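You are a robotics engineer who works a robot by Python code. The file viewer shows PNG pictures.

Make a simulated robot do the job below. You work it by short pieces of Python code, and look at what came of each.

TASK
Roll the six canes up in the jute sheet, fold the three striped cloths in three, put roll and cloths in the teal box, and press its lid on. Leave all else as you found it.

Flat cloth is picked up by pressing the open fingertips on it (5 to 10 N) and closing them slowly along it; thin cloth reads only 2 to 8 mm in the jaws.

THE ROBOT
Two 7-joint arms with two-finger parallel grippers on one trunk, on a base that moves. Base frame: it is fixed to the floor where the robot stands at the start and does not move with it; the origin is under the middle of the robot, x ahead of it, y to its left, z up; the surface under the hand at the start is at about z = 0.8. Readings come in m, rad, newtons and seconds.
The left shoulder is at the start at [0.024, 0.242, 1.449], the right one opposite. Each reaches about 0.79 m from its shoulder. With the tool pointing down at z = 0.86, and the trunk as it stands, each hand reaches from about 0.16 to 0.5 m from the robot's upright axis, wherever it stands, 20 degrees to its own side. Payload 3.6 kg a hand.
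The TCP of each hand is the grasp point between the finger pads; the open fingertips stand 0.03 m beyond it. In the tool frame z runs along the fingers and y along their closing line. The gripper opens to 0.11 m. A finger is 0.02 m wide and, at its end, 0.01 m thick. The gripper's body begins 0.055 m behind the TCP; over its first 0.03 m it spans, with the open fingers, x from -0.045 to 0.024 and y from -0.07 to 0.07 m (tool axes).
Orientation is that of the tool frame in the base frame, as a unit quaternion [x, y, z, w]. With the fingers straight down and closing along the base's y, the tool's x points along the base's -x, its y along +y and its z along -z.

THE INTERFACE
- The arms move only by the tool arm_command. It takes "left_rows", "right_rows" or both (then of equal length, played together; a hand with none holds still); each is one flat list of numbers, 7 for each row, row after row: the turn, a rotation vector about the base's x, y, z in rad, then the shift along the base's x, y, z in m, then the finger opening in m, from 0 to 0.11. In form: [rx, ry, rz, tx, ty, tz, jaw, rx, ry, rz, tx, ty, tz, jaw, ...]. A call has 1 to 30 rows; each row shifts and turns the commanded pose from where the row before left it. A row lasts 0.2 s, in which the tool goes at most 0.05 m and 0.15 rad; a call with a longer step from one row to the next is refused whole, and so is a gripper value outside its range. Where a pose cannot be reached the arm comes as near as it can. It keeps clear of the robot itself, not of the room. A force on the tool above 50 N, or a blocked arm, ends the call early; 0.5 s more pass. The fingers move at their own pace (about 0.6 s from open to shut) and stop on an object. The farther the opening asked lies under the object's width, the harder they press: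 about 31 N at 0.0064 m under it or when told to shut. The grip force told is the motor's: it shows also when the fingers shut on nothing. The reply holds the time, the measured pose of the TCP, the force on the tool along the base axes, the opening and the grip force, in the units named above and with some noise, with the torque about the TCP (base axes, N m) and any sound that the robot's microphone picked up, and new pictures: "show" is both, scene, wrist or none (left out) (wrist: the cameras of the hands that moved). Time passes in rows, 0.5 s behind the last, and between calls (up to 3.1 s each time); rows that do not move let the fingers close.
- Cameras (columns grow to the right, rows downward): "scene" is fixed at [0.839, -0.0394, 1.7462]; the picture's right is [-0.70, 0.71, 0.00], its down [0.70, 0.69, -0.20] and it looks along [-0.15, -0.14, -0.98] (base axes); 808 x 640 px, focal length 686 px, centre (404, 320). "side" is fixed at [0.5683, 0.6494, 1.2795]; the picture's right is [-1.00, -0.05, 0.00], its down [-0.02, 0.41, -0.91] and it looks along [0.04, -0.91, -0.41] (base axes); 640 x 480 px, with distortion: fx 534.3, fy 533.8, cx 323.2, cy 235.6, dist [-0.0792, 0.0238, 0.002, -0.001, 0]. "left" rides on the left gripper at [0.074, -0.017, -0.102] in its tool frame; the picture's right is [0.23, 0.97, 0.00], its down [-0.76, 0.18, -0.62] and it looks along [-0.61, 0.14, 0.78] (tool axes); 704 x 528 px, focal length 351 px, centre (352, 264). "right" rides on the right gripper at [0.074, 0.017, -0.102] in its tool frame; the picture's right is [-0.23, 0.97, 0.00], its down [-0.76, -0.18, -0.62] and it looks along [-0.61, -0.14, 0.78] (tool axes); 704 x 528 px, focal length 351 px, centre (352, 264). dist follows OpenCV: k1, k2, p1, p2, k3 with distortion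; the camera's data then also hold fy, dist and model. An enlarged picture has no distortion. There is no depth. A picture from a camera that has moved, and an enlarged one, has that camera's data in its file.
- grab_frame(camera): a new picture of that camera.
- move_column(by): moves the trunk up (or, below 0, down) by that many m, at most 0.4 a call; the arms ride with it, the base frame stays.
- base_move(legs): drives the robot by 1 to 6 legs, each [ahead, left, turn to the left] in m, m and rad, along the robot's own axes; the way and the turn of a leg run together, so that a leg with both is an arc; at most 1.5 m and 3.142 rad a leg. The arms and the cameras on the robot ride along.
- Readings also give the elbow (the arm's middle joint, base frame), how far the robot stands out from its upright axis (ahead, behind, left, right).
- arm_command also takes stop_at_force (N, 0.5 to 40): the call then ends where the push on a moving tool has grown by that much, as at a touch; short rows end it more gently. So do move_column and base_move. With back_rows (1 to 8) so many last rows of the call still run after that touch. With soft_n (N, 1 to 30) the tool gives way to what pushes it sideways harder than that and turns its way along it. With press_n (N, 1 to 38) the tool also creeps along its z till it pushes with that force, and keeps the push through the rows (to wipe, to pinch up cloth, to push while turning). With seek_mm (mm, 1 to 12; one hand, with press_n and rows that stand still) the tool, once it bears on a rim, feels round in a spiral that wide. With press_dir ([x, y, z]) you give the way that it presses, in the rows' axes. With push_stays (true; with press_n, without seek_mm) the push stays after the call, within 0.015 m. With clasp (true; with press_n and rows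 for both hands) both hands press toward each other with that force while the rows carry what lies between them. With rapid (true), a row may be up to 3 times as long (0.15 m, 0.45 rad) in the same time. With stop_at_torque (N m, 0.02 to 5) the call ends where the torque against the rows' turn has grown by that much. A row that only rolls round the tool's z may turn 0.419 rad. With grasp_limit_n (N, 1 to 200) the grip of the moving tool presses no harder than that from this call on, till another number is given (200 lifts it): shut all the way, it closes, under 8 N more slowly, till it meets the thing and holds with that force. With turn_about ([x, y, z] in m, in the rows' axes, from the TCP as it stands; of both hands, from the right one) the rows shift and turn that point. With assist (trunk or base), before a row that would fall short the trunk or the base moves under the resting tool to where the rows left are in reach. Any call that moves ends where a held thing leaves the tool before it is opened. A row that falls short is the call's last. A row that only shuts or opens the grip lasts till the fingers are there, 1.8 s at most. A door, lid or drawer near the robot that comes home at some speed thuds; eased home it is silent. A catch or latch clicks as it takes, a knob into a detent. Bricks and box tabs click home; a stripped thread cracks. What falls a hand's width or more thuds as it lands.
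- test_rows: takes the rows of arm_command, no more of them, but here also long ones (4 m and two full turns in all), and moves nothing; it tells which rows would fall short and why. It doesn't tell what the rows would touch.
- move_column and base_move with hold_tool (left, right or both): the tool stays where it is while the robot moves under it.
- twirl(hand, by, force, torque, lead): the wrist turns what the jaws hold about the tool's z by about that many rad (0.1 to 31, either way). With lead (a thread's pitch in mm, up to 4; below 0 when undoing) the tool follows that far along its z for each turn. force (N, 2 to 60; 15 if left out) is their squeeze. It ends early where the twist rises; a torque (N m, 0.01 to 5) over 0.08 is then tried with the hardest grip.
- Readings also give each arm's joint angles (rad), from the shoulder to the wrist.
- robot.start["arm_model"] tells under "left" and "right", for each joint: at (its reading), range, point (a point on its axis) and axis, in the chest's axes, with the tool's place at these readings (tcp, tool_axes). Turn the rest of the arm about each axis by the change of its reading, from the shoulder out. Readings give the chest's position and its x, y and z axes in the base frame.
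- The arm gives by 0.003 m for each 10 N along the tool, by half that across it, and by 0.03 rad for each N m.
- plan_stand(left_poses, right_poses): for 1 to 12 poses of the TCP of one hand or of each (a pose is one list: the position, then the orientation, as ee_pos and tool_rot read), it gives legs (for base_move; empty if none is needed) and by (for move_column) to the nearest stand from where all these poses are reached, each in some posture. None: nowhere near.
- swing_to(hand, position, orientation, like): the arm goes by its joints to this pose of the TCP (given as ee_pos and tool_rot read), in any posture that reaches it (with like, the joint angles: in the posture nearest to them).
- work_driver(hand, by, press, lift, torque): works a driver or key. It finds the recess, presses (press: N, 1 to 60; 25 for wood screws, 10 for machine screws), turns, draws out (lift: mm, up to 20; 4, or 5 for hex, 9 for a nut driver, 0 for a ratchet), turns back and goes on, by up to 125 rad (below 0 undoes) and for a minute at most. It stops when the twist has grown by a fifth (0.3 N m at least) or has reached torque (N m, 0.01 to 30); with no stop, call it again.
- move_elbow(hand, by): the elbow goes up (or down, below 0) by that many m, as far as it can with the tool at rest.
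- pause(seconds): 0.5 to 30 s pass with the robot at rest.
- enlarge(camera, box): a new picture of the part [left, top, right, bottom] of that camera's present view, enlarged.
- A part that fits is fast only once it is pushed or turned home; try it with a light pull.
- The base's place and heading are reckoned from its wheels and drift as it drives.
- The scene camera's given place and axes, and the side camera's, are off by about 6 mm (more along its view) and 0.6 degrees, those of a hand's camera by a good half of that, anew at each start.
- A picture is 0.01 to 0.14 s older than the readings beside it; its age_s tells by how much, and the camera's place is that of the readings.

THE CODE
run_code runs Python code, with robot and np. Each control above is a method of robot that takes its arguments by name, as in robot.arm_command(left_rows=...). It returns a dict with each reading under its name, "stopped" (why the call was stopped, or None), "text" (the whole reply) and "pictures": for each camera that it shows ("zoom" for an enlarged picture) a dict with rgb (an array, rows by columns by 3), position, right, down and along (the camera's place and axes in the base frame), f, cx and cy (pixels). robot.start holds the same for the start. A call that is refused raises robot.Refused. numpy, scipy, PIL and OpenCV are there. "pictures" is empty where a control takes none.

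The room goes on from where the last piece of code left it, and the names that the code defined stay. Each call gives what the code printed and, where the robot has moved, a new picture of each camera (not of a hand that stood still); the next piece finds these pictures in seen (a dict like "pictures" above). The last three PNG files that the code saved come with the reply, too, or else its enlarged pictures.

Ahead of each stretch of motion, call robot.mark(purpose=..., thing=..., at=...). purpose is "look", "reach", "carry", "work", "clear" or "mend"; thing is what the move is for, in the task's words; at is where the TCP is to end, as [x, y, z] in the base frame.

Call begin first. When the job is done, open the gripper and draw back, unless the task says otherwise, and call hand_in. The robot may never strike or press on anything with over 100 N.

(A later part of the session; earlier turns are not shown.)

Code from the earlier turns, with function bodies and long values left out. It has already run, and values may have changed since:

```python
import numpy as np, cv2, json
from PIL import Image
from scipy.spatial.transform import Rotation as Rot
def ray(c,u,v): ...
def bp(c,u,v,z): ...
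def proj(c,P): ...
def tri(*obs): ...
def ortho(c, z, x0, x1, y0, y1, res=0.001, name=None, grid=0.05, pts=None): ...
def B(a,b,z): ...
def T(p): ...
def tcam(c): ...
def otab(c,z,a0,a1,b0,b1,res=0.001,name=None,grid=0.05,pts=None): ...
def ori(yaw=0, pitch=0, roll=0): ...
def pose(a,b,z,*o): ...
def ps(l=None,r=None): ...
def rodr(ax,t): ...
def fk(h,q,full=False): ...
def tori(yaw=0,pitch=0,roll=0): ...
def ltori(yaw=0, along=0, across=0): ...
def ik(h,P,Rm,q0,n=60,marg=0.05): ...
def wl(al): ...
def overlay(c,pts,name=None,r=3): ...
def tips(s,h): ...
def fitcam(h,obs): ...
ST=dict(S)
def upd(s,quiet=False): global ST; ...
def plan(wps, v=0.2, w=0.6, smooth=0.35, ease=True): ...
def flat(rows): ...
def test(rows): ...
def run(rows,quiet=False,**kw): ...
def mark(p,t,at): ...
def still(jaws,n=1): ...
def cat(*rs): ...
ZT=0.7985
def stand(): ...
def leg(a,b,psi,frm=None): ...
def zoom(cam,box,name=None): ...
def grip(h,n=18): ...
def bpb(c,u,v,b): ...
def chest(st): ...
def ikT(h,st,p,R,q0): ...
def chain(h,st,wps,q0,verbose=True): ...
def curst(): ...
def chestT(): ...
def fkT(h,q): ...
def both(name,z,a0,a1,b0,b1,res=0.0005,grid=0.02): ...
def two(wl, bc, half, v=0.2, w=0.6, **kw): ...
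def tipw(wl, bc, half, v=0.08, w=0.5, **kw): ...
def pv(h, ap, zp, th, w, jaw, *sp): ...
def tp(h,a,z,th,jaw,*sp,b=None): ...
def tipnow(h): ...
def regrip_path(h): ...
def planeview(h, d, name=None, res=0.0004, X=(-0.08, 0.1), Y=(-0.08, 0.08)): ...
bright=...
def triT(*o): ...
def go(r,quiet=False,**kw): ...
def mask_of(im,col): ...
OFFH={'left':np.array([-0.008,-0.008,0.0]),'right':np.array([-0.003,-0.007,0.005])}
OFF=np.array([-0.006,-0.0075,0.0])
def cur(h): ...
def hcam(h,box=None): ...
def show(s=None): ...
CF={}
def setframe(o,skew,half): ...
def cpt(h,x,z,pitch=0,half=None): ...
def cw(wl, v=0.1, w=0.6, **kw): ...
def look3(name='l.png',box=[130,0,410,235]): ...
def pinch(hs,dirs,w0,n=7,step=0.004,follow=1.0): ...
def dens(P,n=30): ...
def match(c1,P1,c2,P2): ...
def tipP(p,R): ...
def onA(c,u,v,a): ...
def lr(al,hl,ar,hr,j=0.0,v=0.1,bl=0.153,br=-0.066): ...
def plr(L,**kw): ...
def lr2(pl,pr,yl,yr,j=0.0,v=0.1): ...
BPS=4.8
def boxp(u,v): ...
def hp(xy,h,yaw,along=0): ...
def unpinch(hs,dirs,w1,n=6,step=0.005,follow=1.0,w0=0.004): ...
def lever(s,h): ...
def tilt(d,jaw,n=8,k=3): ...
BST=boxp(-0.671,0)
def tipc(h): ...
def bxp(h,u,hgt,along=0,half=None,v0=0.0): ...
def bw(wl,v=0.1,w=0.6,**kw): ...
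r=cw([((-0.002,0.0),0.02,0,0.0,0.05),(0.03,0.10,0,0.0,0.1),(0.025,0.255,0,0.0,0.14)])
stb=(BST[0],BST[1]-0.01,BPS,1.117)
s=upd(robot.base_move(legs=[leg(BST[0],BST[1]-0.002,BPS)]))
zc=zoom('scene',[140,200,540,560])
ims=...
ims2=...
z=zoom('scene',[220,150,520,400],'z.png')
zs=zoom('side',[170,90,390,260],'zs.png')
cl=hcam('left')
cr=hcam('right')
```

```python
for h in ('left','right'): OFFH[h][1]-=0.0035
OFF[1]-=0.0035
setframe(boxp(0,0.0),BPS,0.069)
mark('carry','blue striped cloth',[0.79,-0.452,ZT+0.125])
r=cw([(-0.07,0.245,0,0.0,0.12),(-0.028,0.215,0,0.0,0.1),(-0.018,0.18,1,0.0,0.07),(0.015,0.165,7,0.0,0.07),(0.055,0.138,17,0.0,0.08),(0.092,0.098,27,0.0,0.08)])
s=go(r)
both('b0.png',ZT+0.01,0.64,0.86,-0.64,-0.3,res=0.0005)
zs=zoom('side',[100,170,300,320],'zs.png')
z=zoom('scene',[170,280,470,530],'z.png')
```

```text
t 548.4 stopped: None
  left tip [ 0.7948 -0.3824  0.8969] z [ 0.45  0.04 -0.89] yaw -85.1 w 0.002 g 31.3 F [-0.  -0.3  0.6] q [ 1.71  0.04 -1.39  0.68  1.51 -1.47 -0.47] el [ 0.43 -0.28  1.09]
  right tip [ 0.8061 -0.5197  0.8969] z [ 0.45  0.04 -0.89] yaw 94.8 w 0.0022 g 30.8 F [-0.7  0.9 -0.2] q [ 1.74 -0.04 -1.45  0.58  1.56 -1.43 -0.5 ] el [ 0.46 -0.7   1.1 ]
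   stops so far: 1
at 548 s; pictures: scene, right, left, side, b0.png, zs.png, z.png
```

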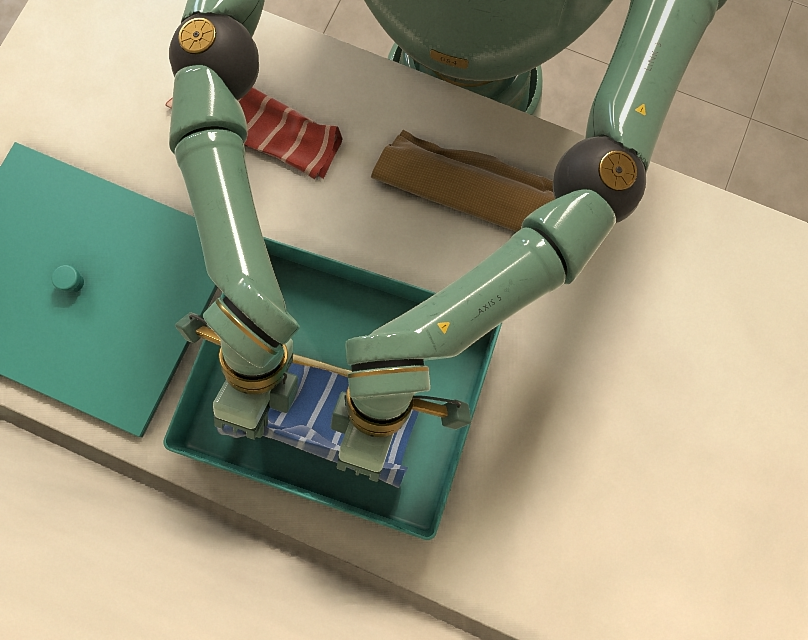

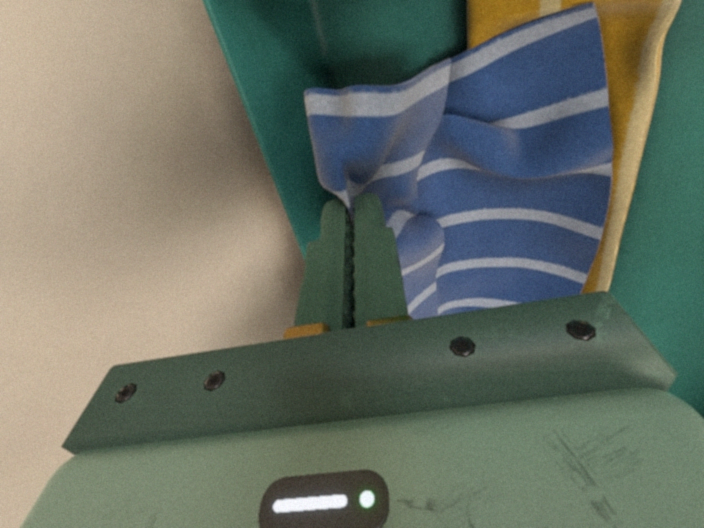

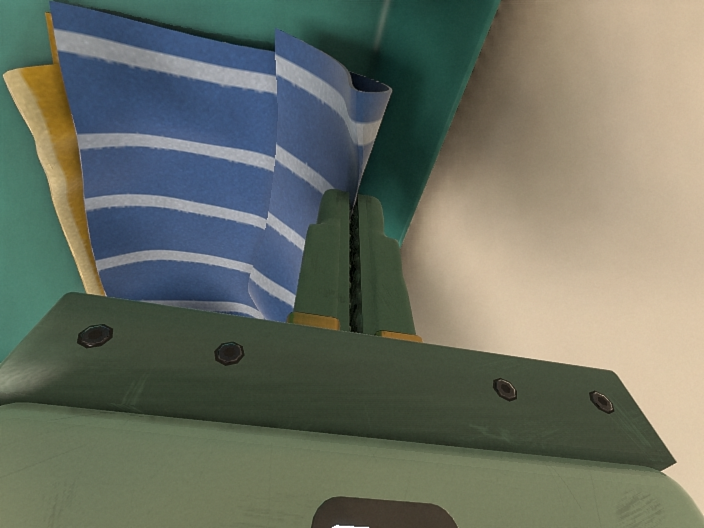

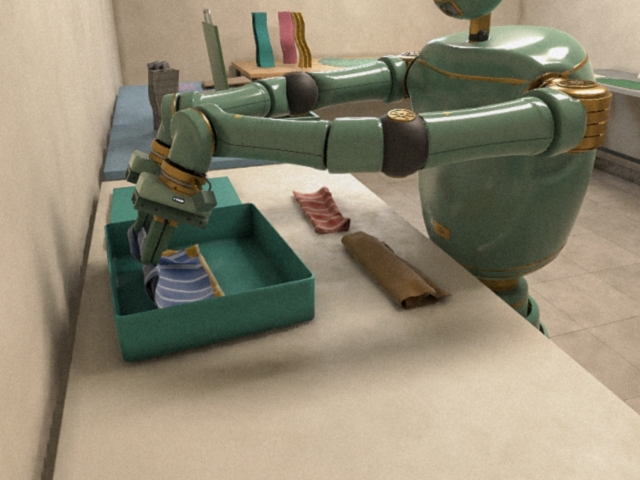

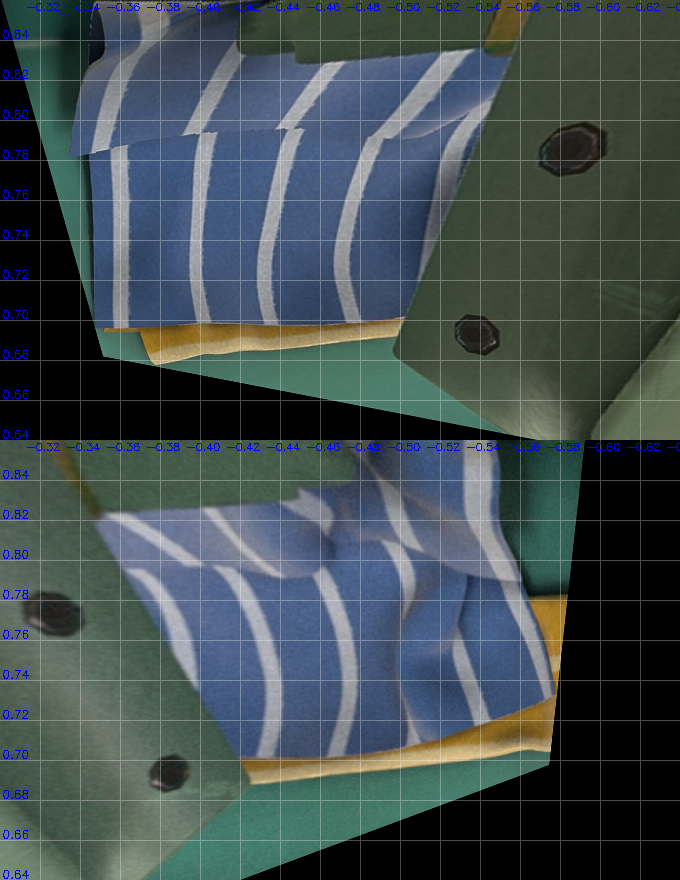

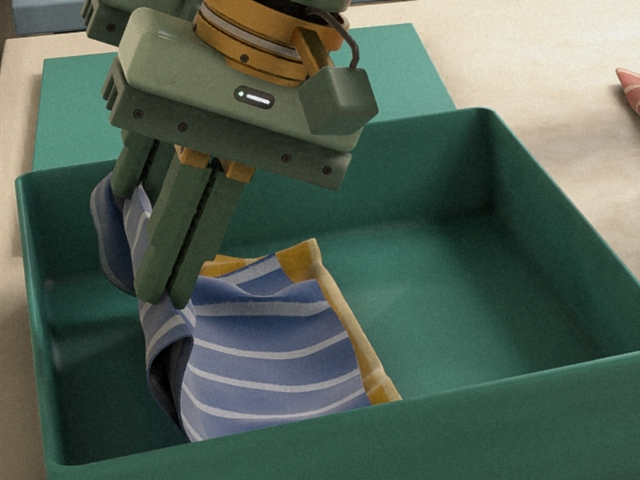

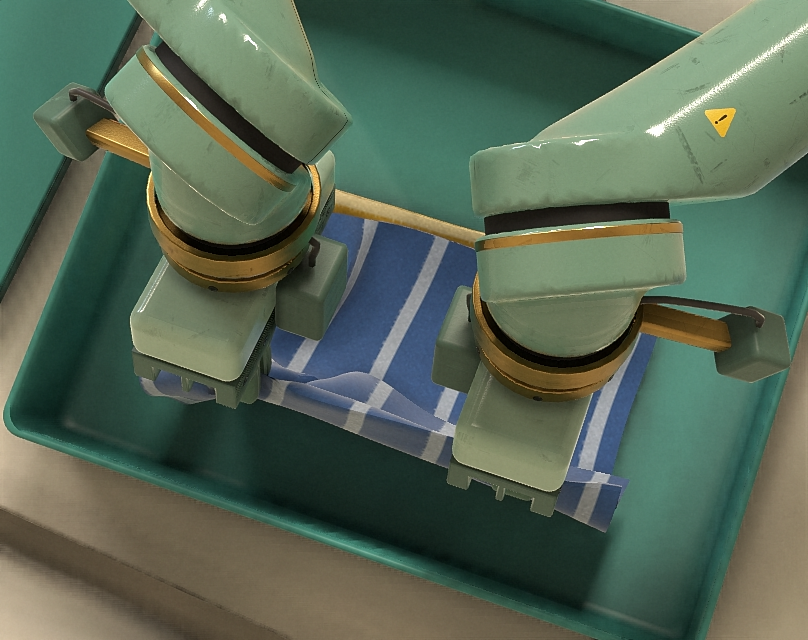

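```python
mark('carry','blue striped cloth',[0.715,-0.458,ZT+0.056])
r=cw([(0.092,0.088,27,0.0,0.05),(0.066,0.080,20,0.0,0.06),(0.044,0.066,14,0.0,0.06),(0.024,0.048,9,0.0,0.06),((0.005,0.007),0.025,6,0.0,0.05)])
s=go(r)
both('b0.png',ZT+0.016,0.64,0.86,-0.64,-0.3,res=0.0005)
z=zoom('scene',[170,280,470,530],'z.png')
```

```text
t 551.1 stopped: None
  left tip [ 0.7081 -0.39    0.8233] z [ 0.11  0.01 -0.99] yaw -85.3 w 0.002 g 31.2 F [ 0.3 -0.3  0.6] q [ 1.59  0.08 -1.33  0.76  1.76 -1.79 -0.34] el [ 0.42 -0.27  1.05]
  right tip [ 0.7217 -0.5277  0.8233] z [ 0.11  0.01 -0.99] yaw 94.7 w 0.0022 g 31.1 F [-0.7  0.8 -0.2] q [ 1.62 -0.   -1.37  0.66  1.79 -1.77 -0.38] el [ 0.46 -0.71  1.06]
   stops so far: 1
at 551 s; pictures: scene, right, left, side, b0.png, z.png
```

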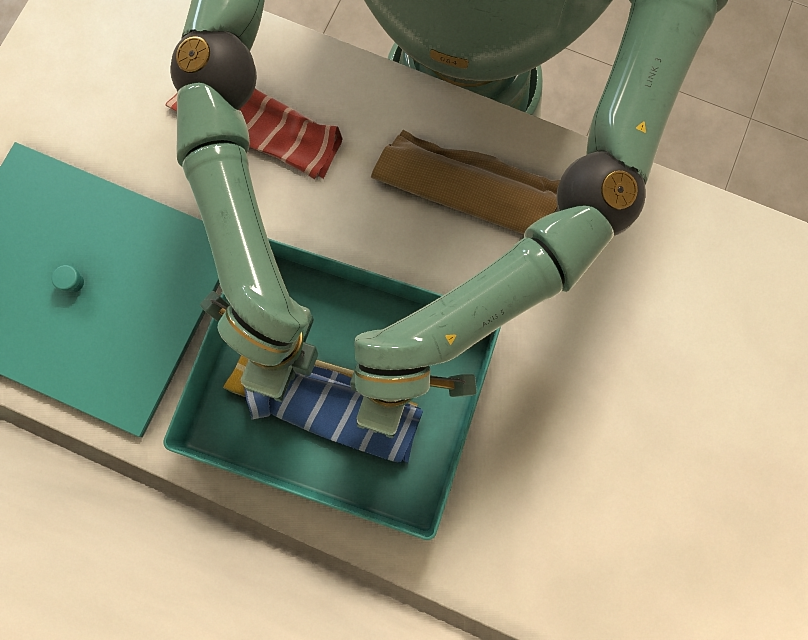

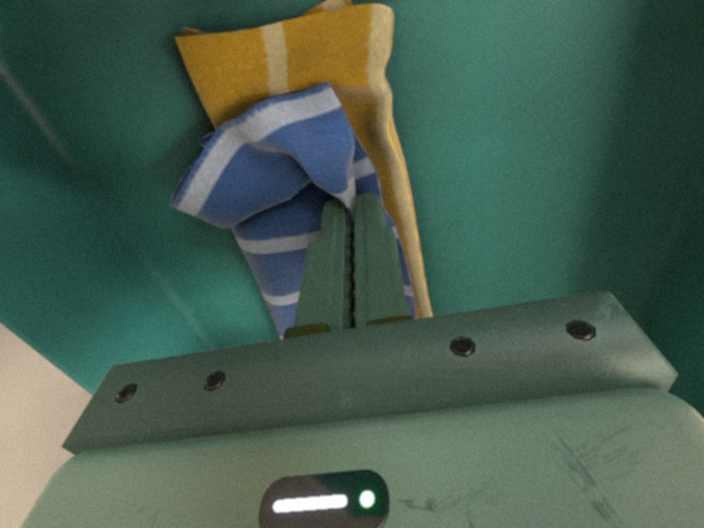

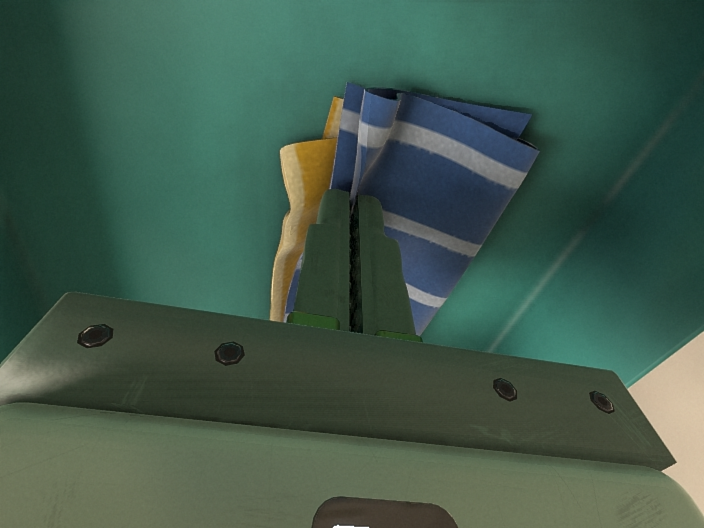

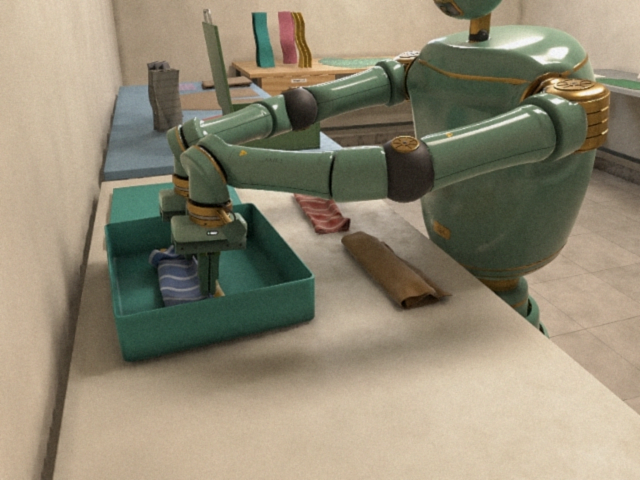

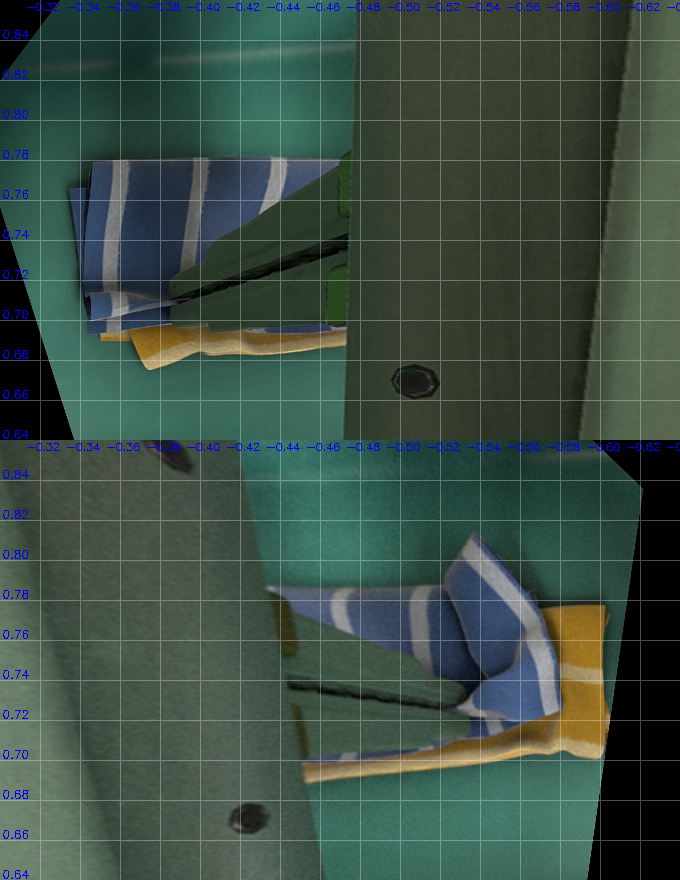

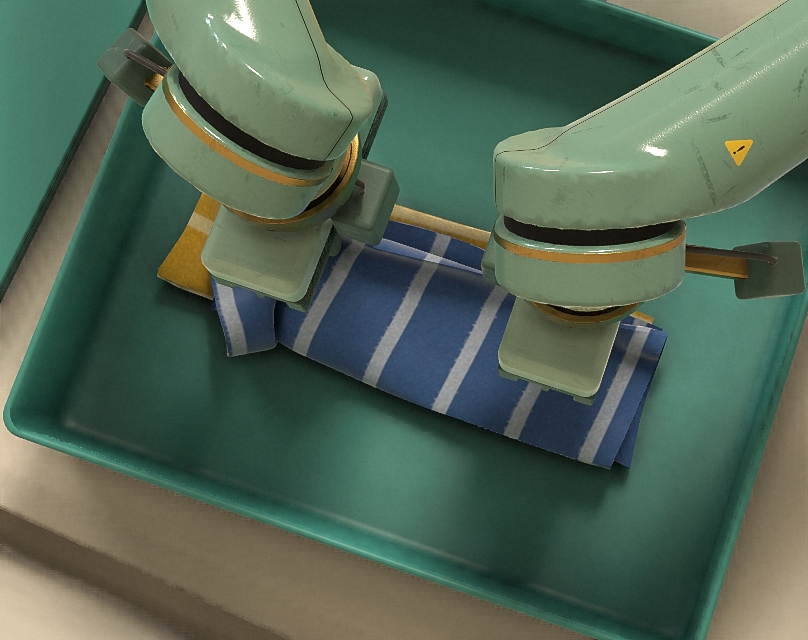

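```python
zr=hcam('right',[150,40,430,270]); bright(zr,'r.png',0.7)
zs=zoom('side',[140,230,240,310]); bright(zs,'zs.png',0.7)
z=zoom('scene',[215,350,315,440]); bright(z,'z.png',0.7)
```

```text
at 551 s; pictures: r.png, zs.png, z.png
```

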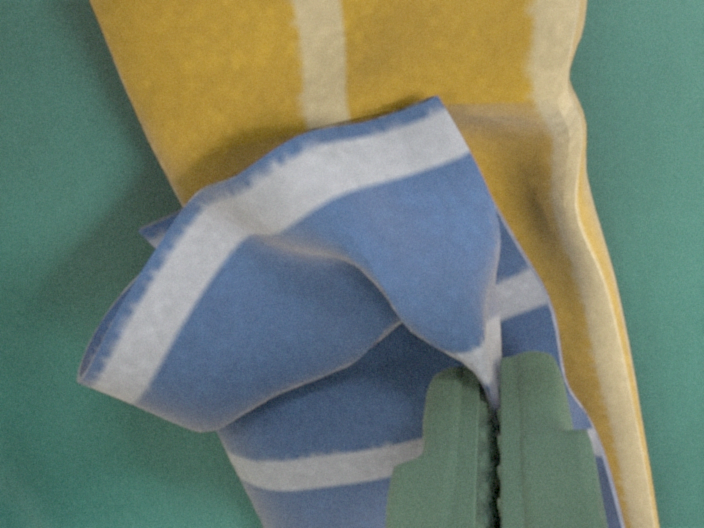

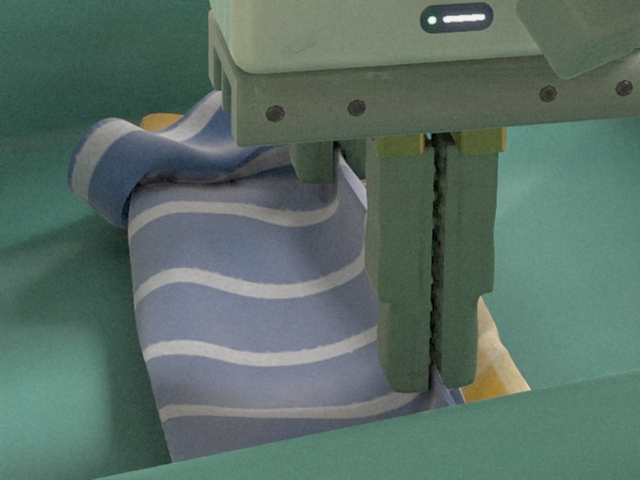

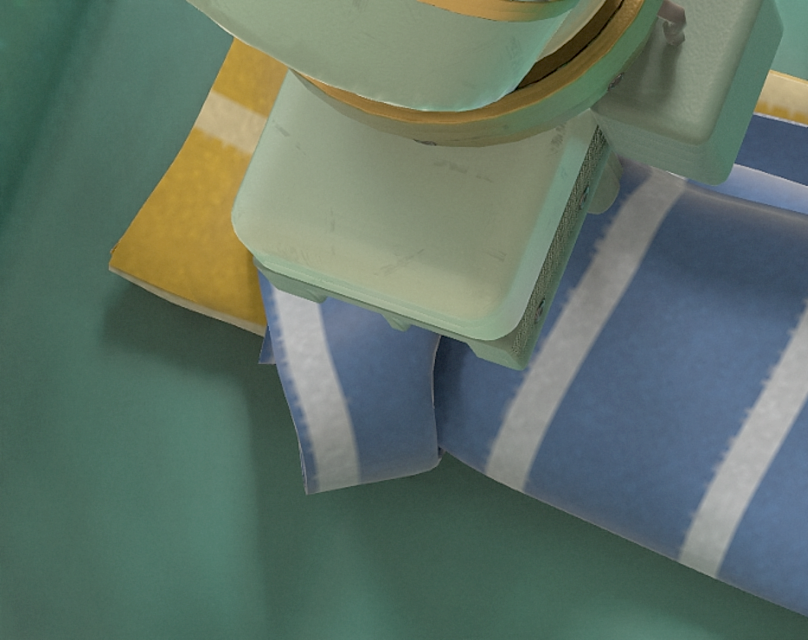

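```python
mark('mend','blue striped cloth',[0.726,-0.565,ZT+0.08])
def rp(u,v,hg,pitch): 
    xy=boxp(u,v); R=Rot.from_euler('z',BPS,degrees=True)*tori(90,pitch); return tipP((xy[0],xy[1],hg),R)
r=plan({'right':[rp(0.007,-0.069,0.027,6)+(0.016,0.05),rp(0.007,-0.072,0.052,6)+(0.03,0.06),rp(0.008,-0.105,0.055,6)+(0.036,0.07)]},0.07)
s=go(r)
zr=hcam('right',[180,60,480,290]); bright(zr,'r.png',0.7)
zs=zoom('side',[140,220,250,310]); bright(zs,'zs.png',0.7)
Image.fromarray(otab(hcam('right'),ZT+0.03,0.66,0.84,-0.64,-0.46,0.0003,grid=0.01)).save('o.png')
```

```text
t 552.8 stopped: None
  left tip [ 0.7083 -0.3899  0.8234] z [ 0.11  0.01 -0.99] yaw -85.3 w 0.002 g 30.6 F [ 0.2 -0.2  0.6] q [ 1.59  0.07 -1.33  0.76  1.76 -1.79 -0.34] el [ 0.42 -0.27  1.05]
  right tip [ 0.7256 -0.5625  0.8532] z [ 0.1   0.   -0.99] yaw 95.2 w 0.0362 g 0.0 F [-0.3  0.8 -0.5] q [ 1.67  0.11 -1.4   0.79  1.88 -1.83 -0.34] el [ 0.46 -0.75  1.08]
   stops so far: 1
at 553 s; pictures: scene, right, side, r.png, zs.png, o.png
```

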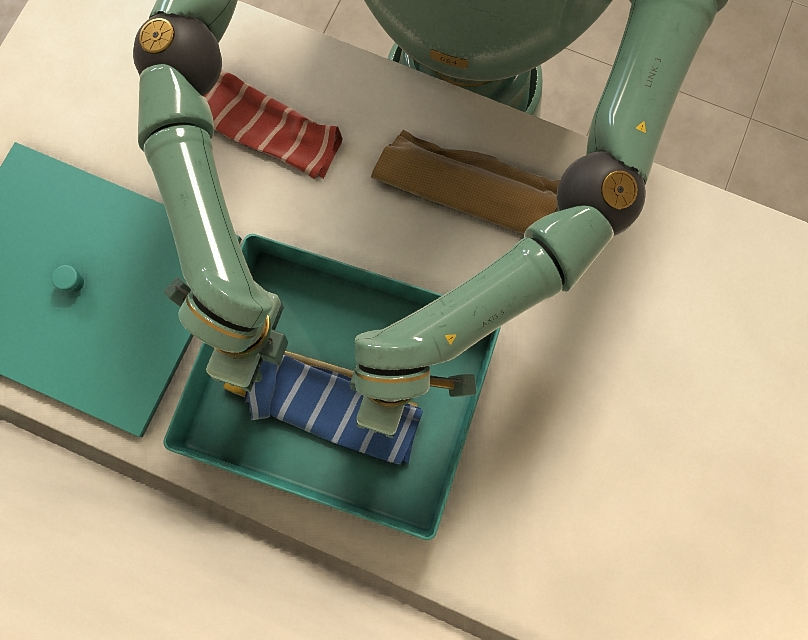

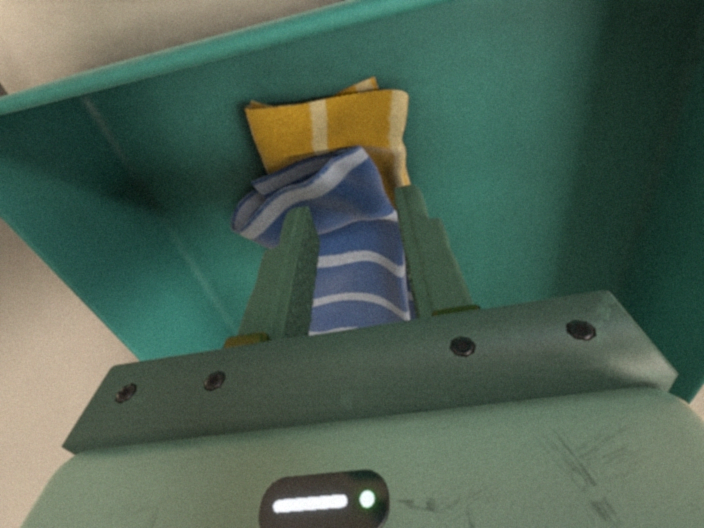

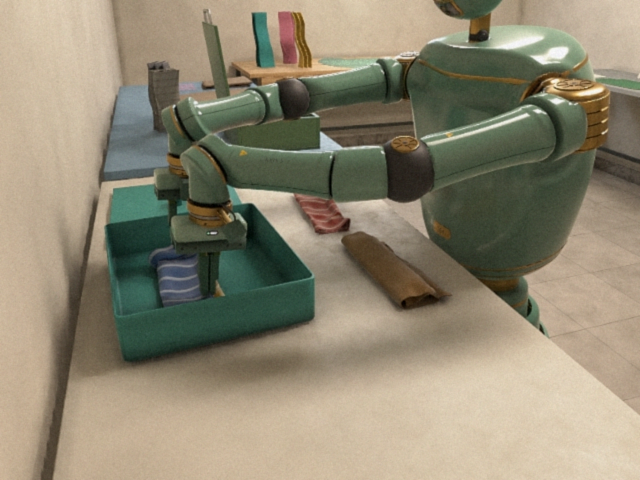

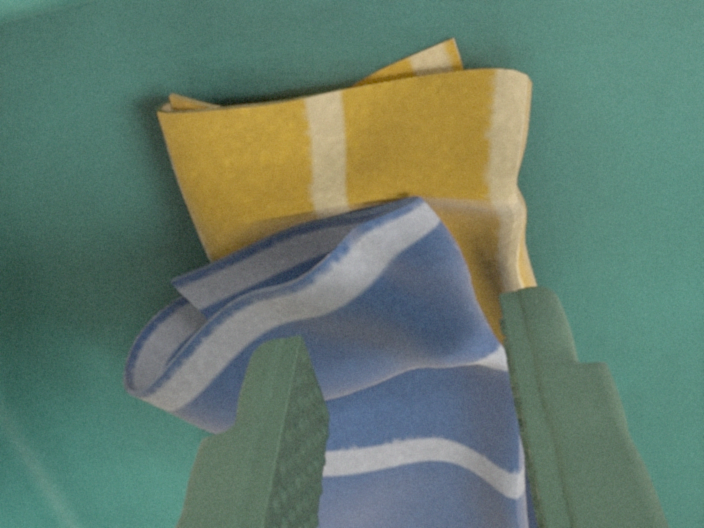

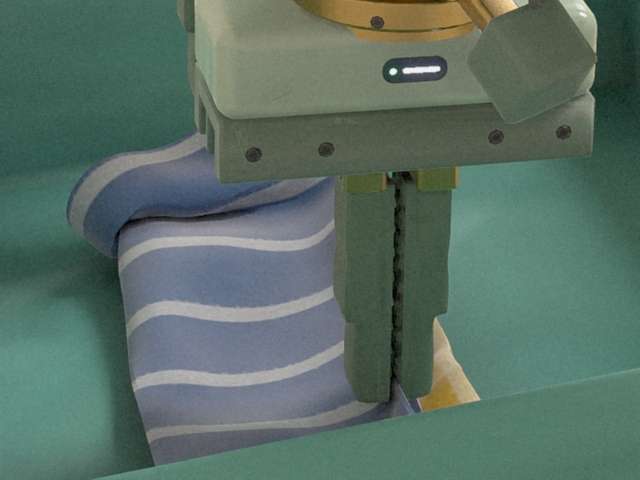

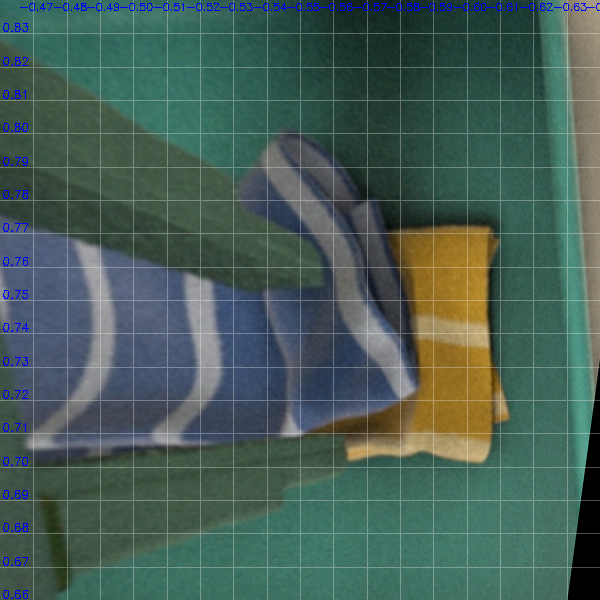

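```python
zs0=zoom('side',[140,230,240,310])
print(bpb(zs0,218,92,-0.584), bpb(zs0,105,118,-0.545), bpb(zs0,160,114,-0.606))
zs1=zoom('side',[140,220,250,310])
print(bpb(zs1,200,133,-0.575))
print(tcam(hcam('right'))['position'])
```

```text
[ 0.7466 -0.584   0.8335] [ 0.782  -0.545   0.8474] [ 0.7656 -0.606   0.8183]
[ 0.7477 -0.575   0.8386]
[ 0.70256639 -0.64308028  0.98456754]
at 553 s; pictures: 686_zoom.png, 687_zoom.png
```

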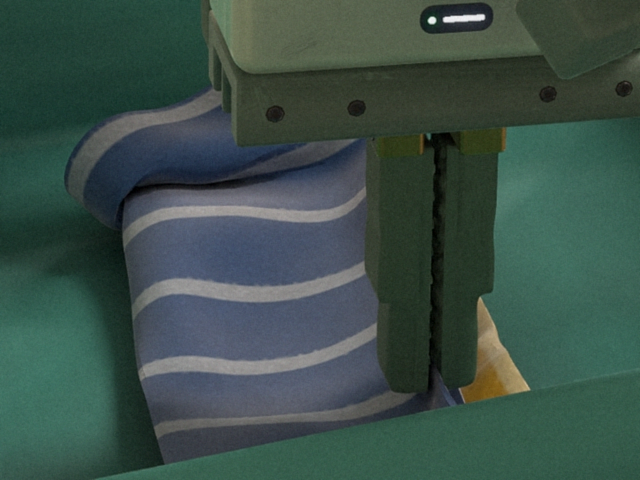

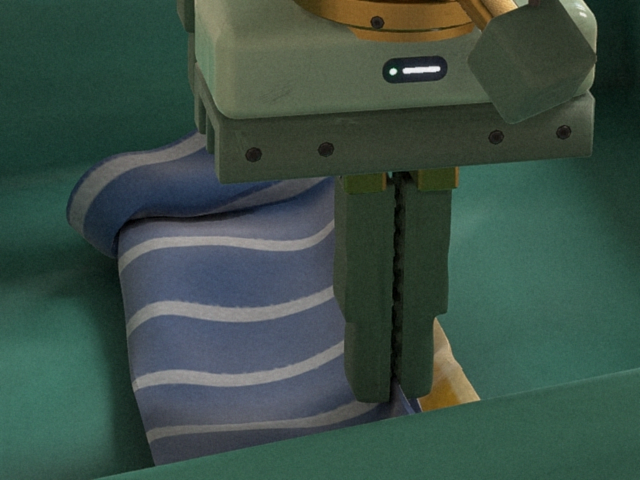

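```python
Rr=Rot.from_euler('z',14,degrees=True)*tori(90,4)
r=plan({'right':[tipP((0.719,-0.571,0.048),Rr)+(0.028,0.06),tipP((0.718,-0.571,0.023),Rr)+(0.028,0.04)]},0.06)
s=go(r)
zr=hcam('right',[180,60,480,290]); bright(zr,'r.png',0.7)
```

```text
t 554.6 stopped: None
  left tip [ 0.7082 -0.39    0.8235] z [ 0.11  0.01 -0.99] yaw -85.3 w 0.002 g 30.7 F [-0.  -0.1  0.6] q [ 1.59  0.07 -1.33  0.76  1.76 -1.79 -0.34] el [ 0.42 -0.27  1.05]
  right tip [ 0.7182 -0.5715  0.8216] z [ 0.07  0.01 -1.  ] yaw 103.7 w 0.0282 g 0.0 F [-0.5  0.5 -0.4] q [ 1.61  0.13 -1.38  0.79  1.86 -1.81 -0.52] el [ 0.46 -0.75  1.06]
   stops so far: 1
at 555 s; pictures: scene, right, side, r.png
```

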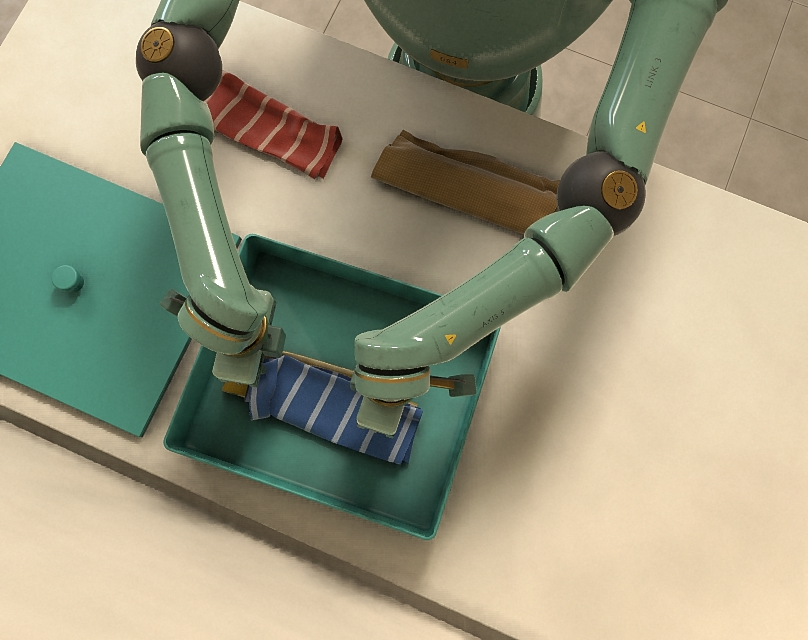

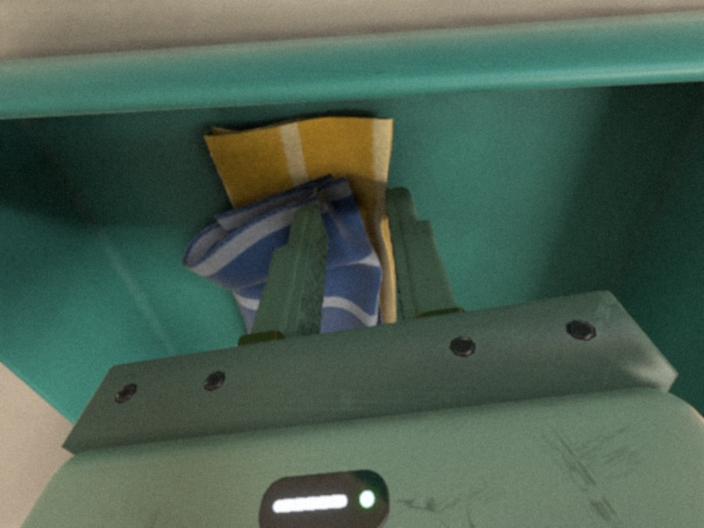

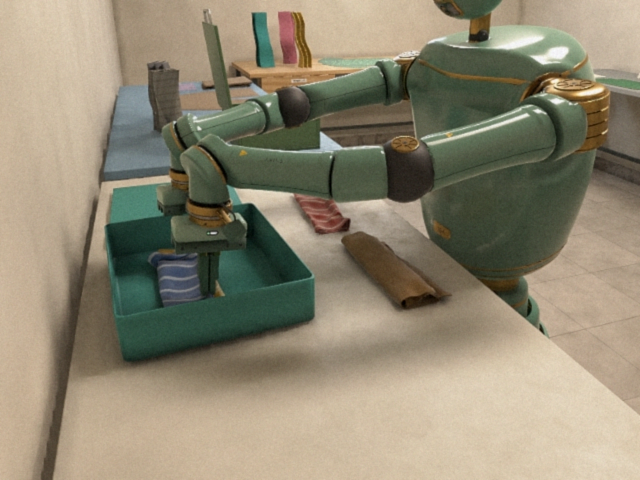

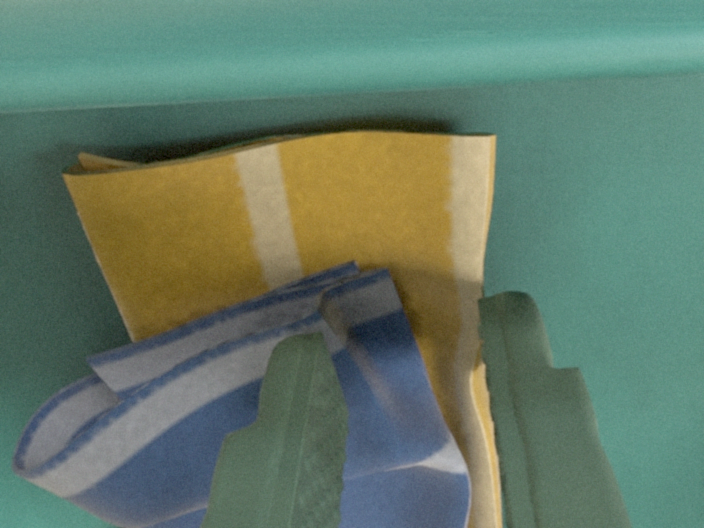

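```python
s=run({'right':np.array([[0,0,0,0,0,0,0.021],[0,0,0,0,0,0,0.014]])})
zr=hcam('right',[260,100,460,250]); bright(zr,'r.png',0.7)
```

```text
t 555.6 stopped: None
  left tip [ 0.7082 -0.39    0.8235] z [ 0.11  0.01 -0.99] yaw -85.3 w 0.002 g 30.8 F [-0.  -0.1  0.6] q [ 1.59  0.07 -1.33  0.76  1.76 -1.79 -0.34] el [ 0.42 -0.27  1.05]
  right tip [ 0.7181 -0.571   0.8221] z [ 0.06  0.01 -1.  ] yaw 103.7 w 0.0142 g 0.2 F [-0.5  0.5 -0.3] q [ 1.61  0.13 -1.38  0.78  1.86 -1.81 -0.52] el [ 0.46 -0.75  1.06]
   stops so far: 1
at 556 s; pictures: scene, right, side, r.png
```

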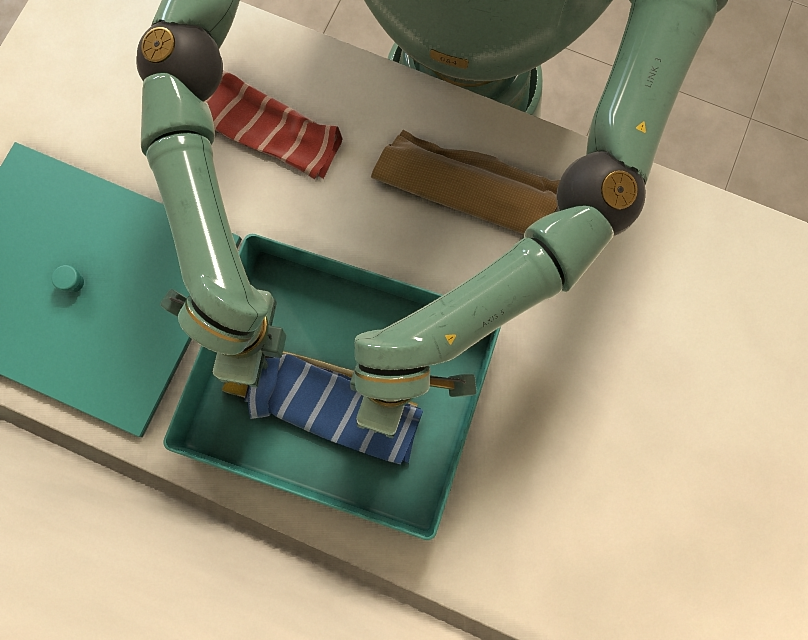

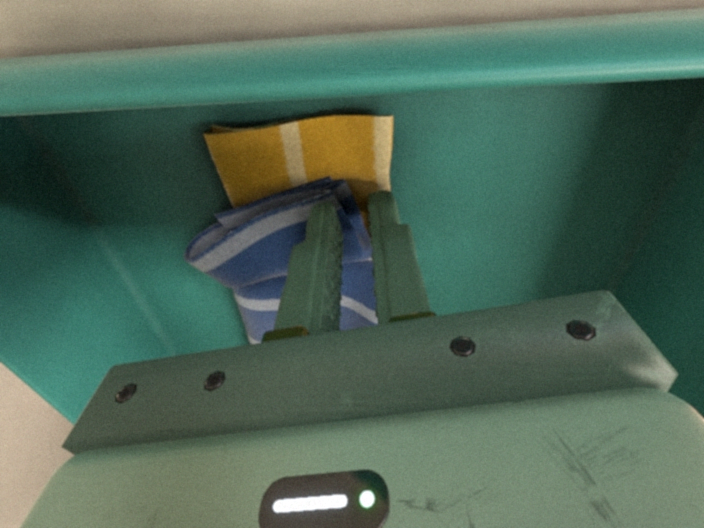

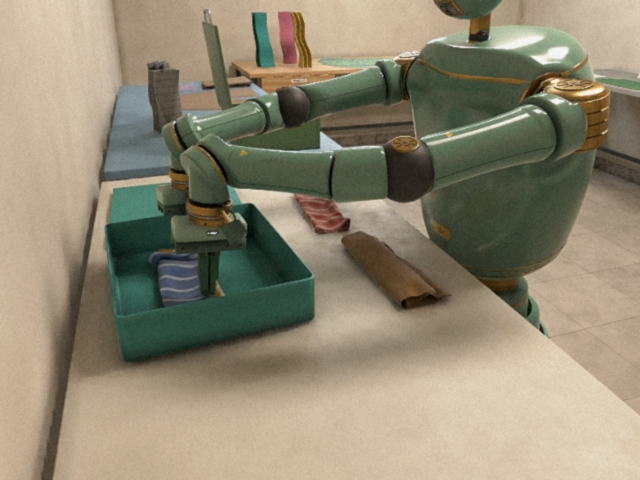

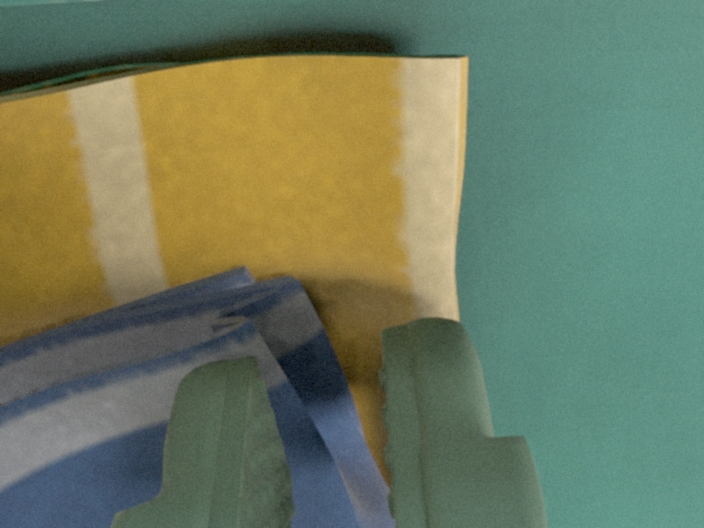

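```python
s=run({'right':np.array([[0,0,0,0,0,0,0.009],[0,0,0,0,0,0,0.0],[0,0,0,0,0,0,0.0]])})
zr=hcam('right',[260,100,460,250]); bright(zr,'r.png',0.7)
```

```text
t 556.8 stopped: None
  left tip [ 0.7082 -0.39    0.8235] z [ 0.11  0.01 -0.99] yaw -85.3 w 0.002 g 31.0 F [-0.  -0.1  0.6] q [ 1.59  0.07 -1.33  0.76  1.76 -1.79 -0.34] el [ 0.42 -0.27  1.05]
  right tip [ 0.7186 -0.5713  0.8216] z [ 0.06  0.01 -1.  ] yaw 103.7 w 0.0 g 21.3 F [-0.3  0.3 -0.3] q [ 1.61  0.13 -1.38  0.78  1.86 -1.81 -0.53] el [ 0.46 -0.75  1.06]
   stops so far: 1
at 557 s; pictures: scene, right, side, r.png
```

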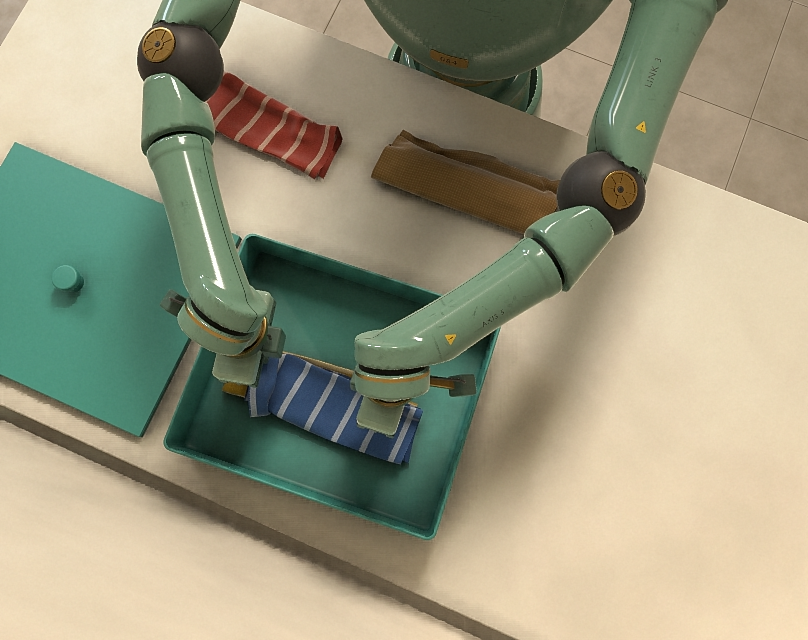

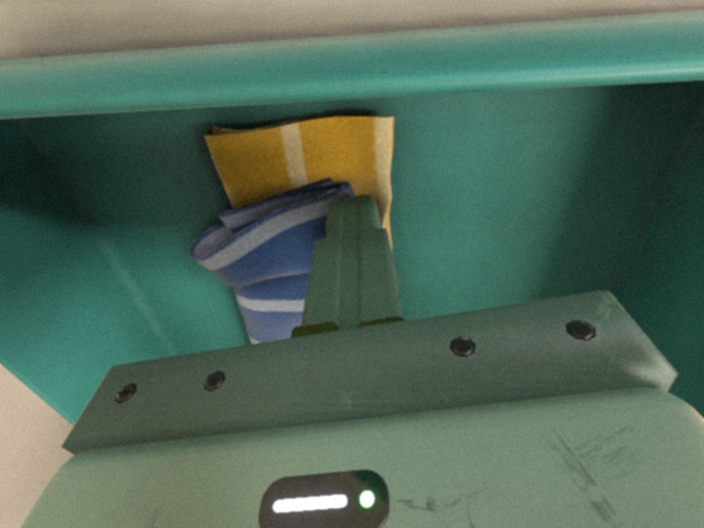

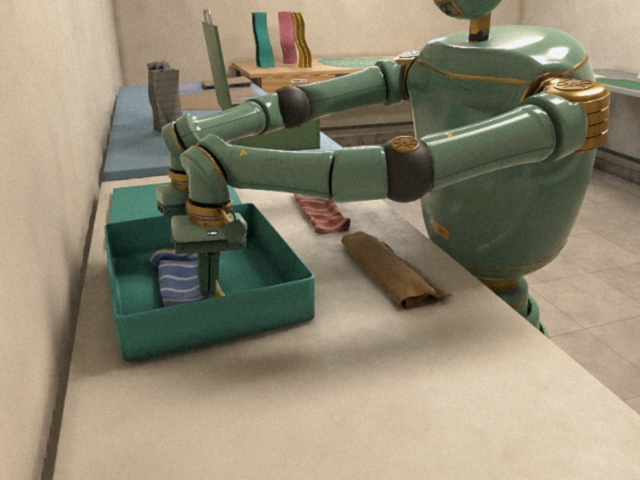

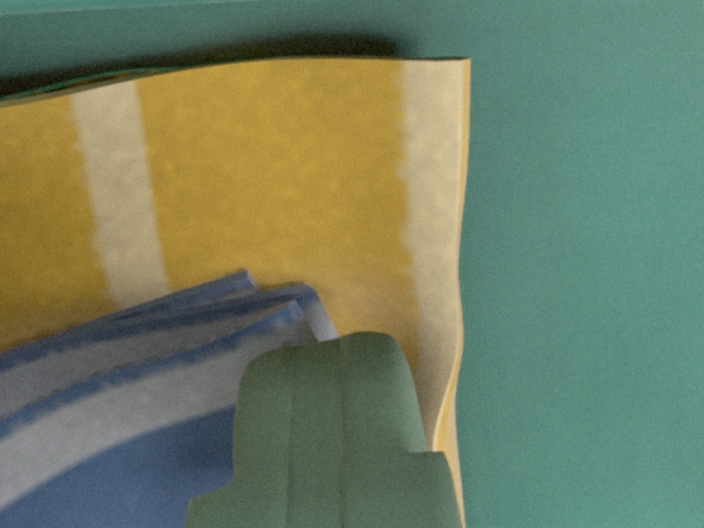

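```python
Rr=Rot.from_euler('z',BPS,degrees=True)*tori(90,31)
st=curst()
chain('right',st,[('over',)+tipP((0.798,-0.545,0.06),Rr),('down',)+tipP((0.798,-0.545,0.008),Rr),('drag',)+tipP((0.798,-0.592,0.008),Rr)],ST['right_joint angles'])
mark('mend','blue striped cloth',[0.785,-0.548,ZT+0.085])
r=plan({'right':[tipP((0.72,-0.571,0.055),Rot.from_euler('z',12,degrees=True)*tori(90,6))+(0.0,0.08),tipP((0.795,-0.548,0.06),Rr)+(0.0,0.1)]},0.08)
s=go(r)
zr=hcam('right',[200,40,520,280]); bright(zr,'r.png',0.7)
Image.fromarray(otab(hcam('right'),ZT+0.02,0.68,0.86,-0.64,-0.46,0.0003,grid=0.01)).save('o.png')
zs=zoom('side',[120,220,230,310]); bright(zs,'zs.png',0.7)
```

```text
over 0.0 [ 1.62  0.15 -1.46  0.93  1.38 -1.37 -0.33] [ 0.47 -0.75  1.06]
down 0.0001 [ 1.54  0.12 -1.49  0.85  1.3  -1.25 -0.37] [ 0.47 -0.74  1.04]
drag 0.0001 [ 1.54  0.27 -1.49  0.99  1.31 -1.25 -0.38] [ 0.47 -0.79  1.04]
t 559.0 stopped: None
  left tip [ 0.7082 -0.39    0.8235] z [ 0.11  0.01 -0.99] yaw -85.3 w 0.002 g 31.4 F [-0.  -0.1  0.6] q [ 1.59  0.08 -1.33  0.76  1.76 -1.79 -0.34] el [ 0.42 -0.27  1.05]
  right tip [ 0.7946 -0.5475  0.8587] z [ 0.51  0.05 -0.86] yaw 94.9 w 0.0 g 21.1 F [-0.6  0.4 -0.7] q [ 1.64  0.17 -1.46  0.95  1.39 -1.38 -0.33] el [ 0.46 -0.77  1.06]
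   stops so far: 1
at 559 s; pictures: scene, right, side, r.png, o.png, zs.png
```

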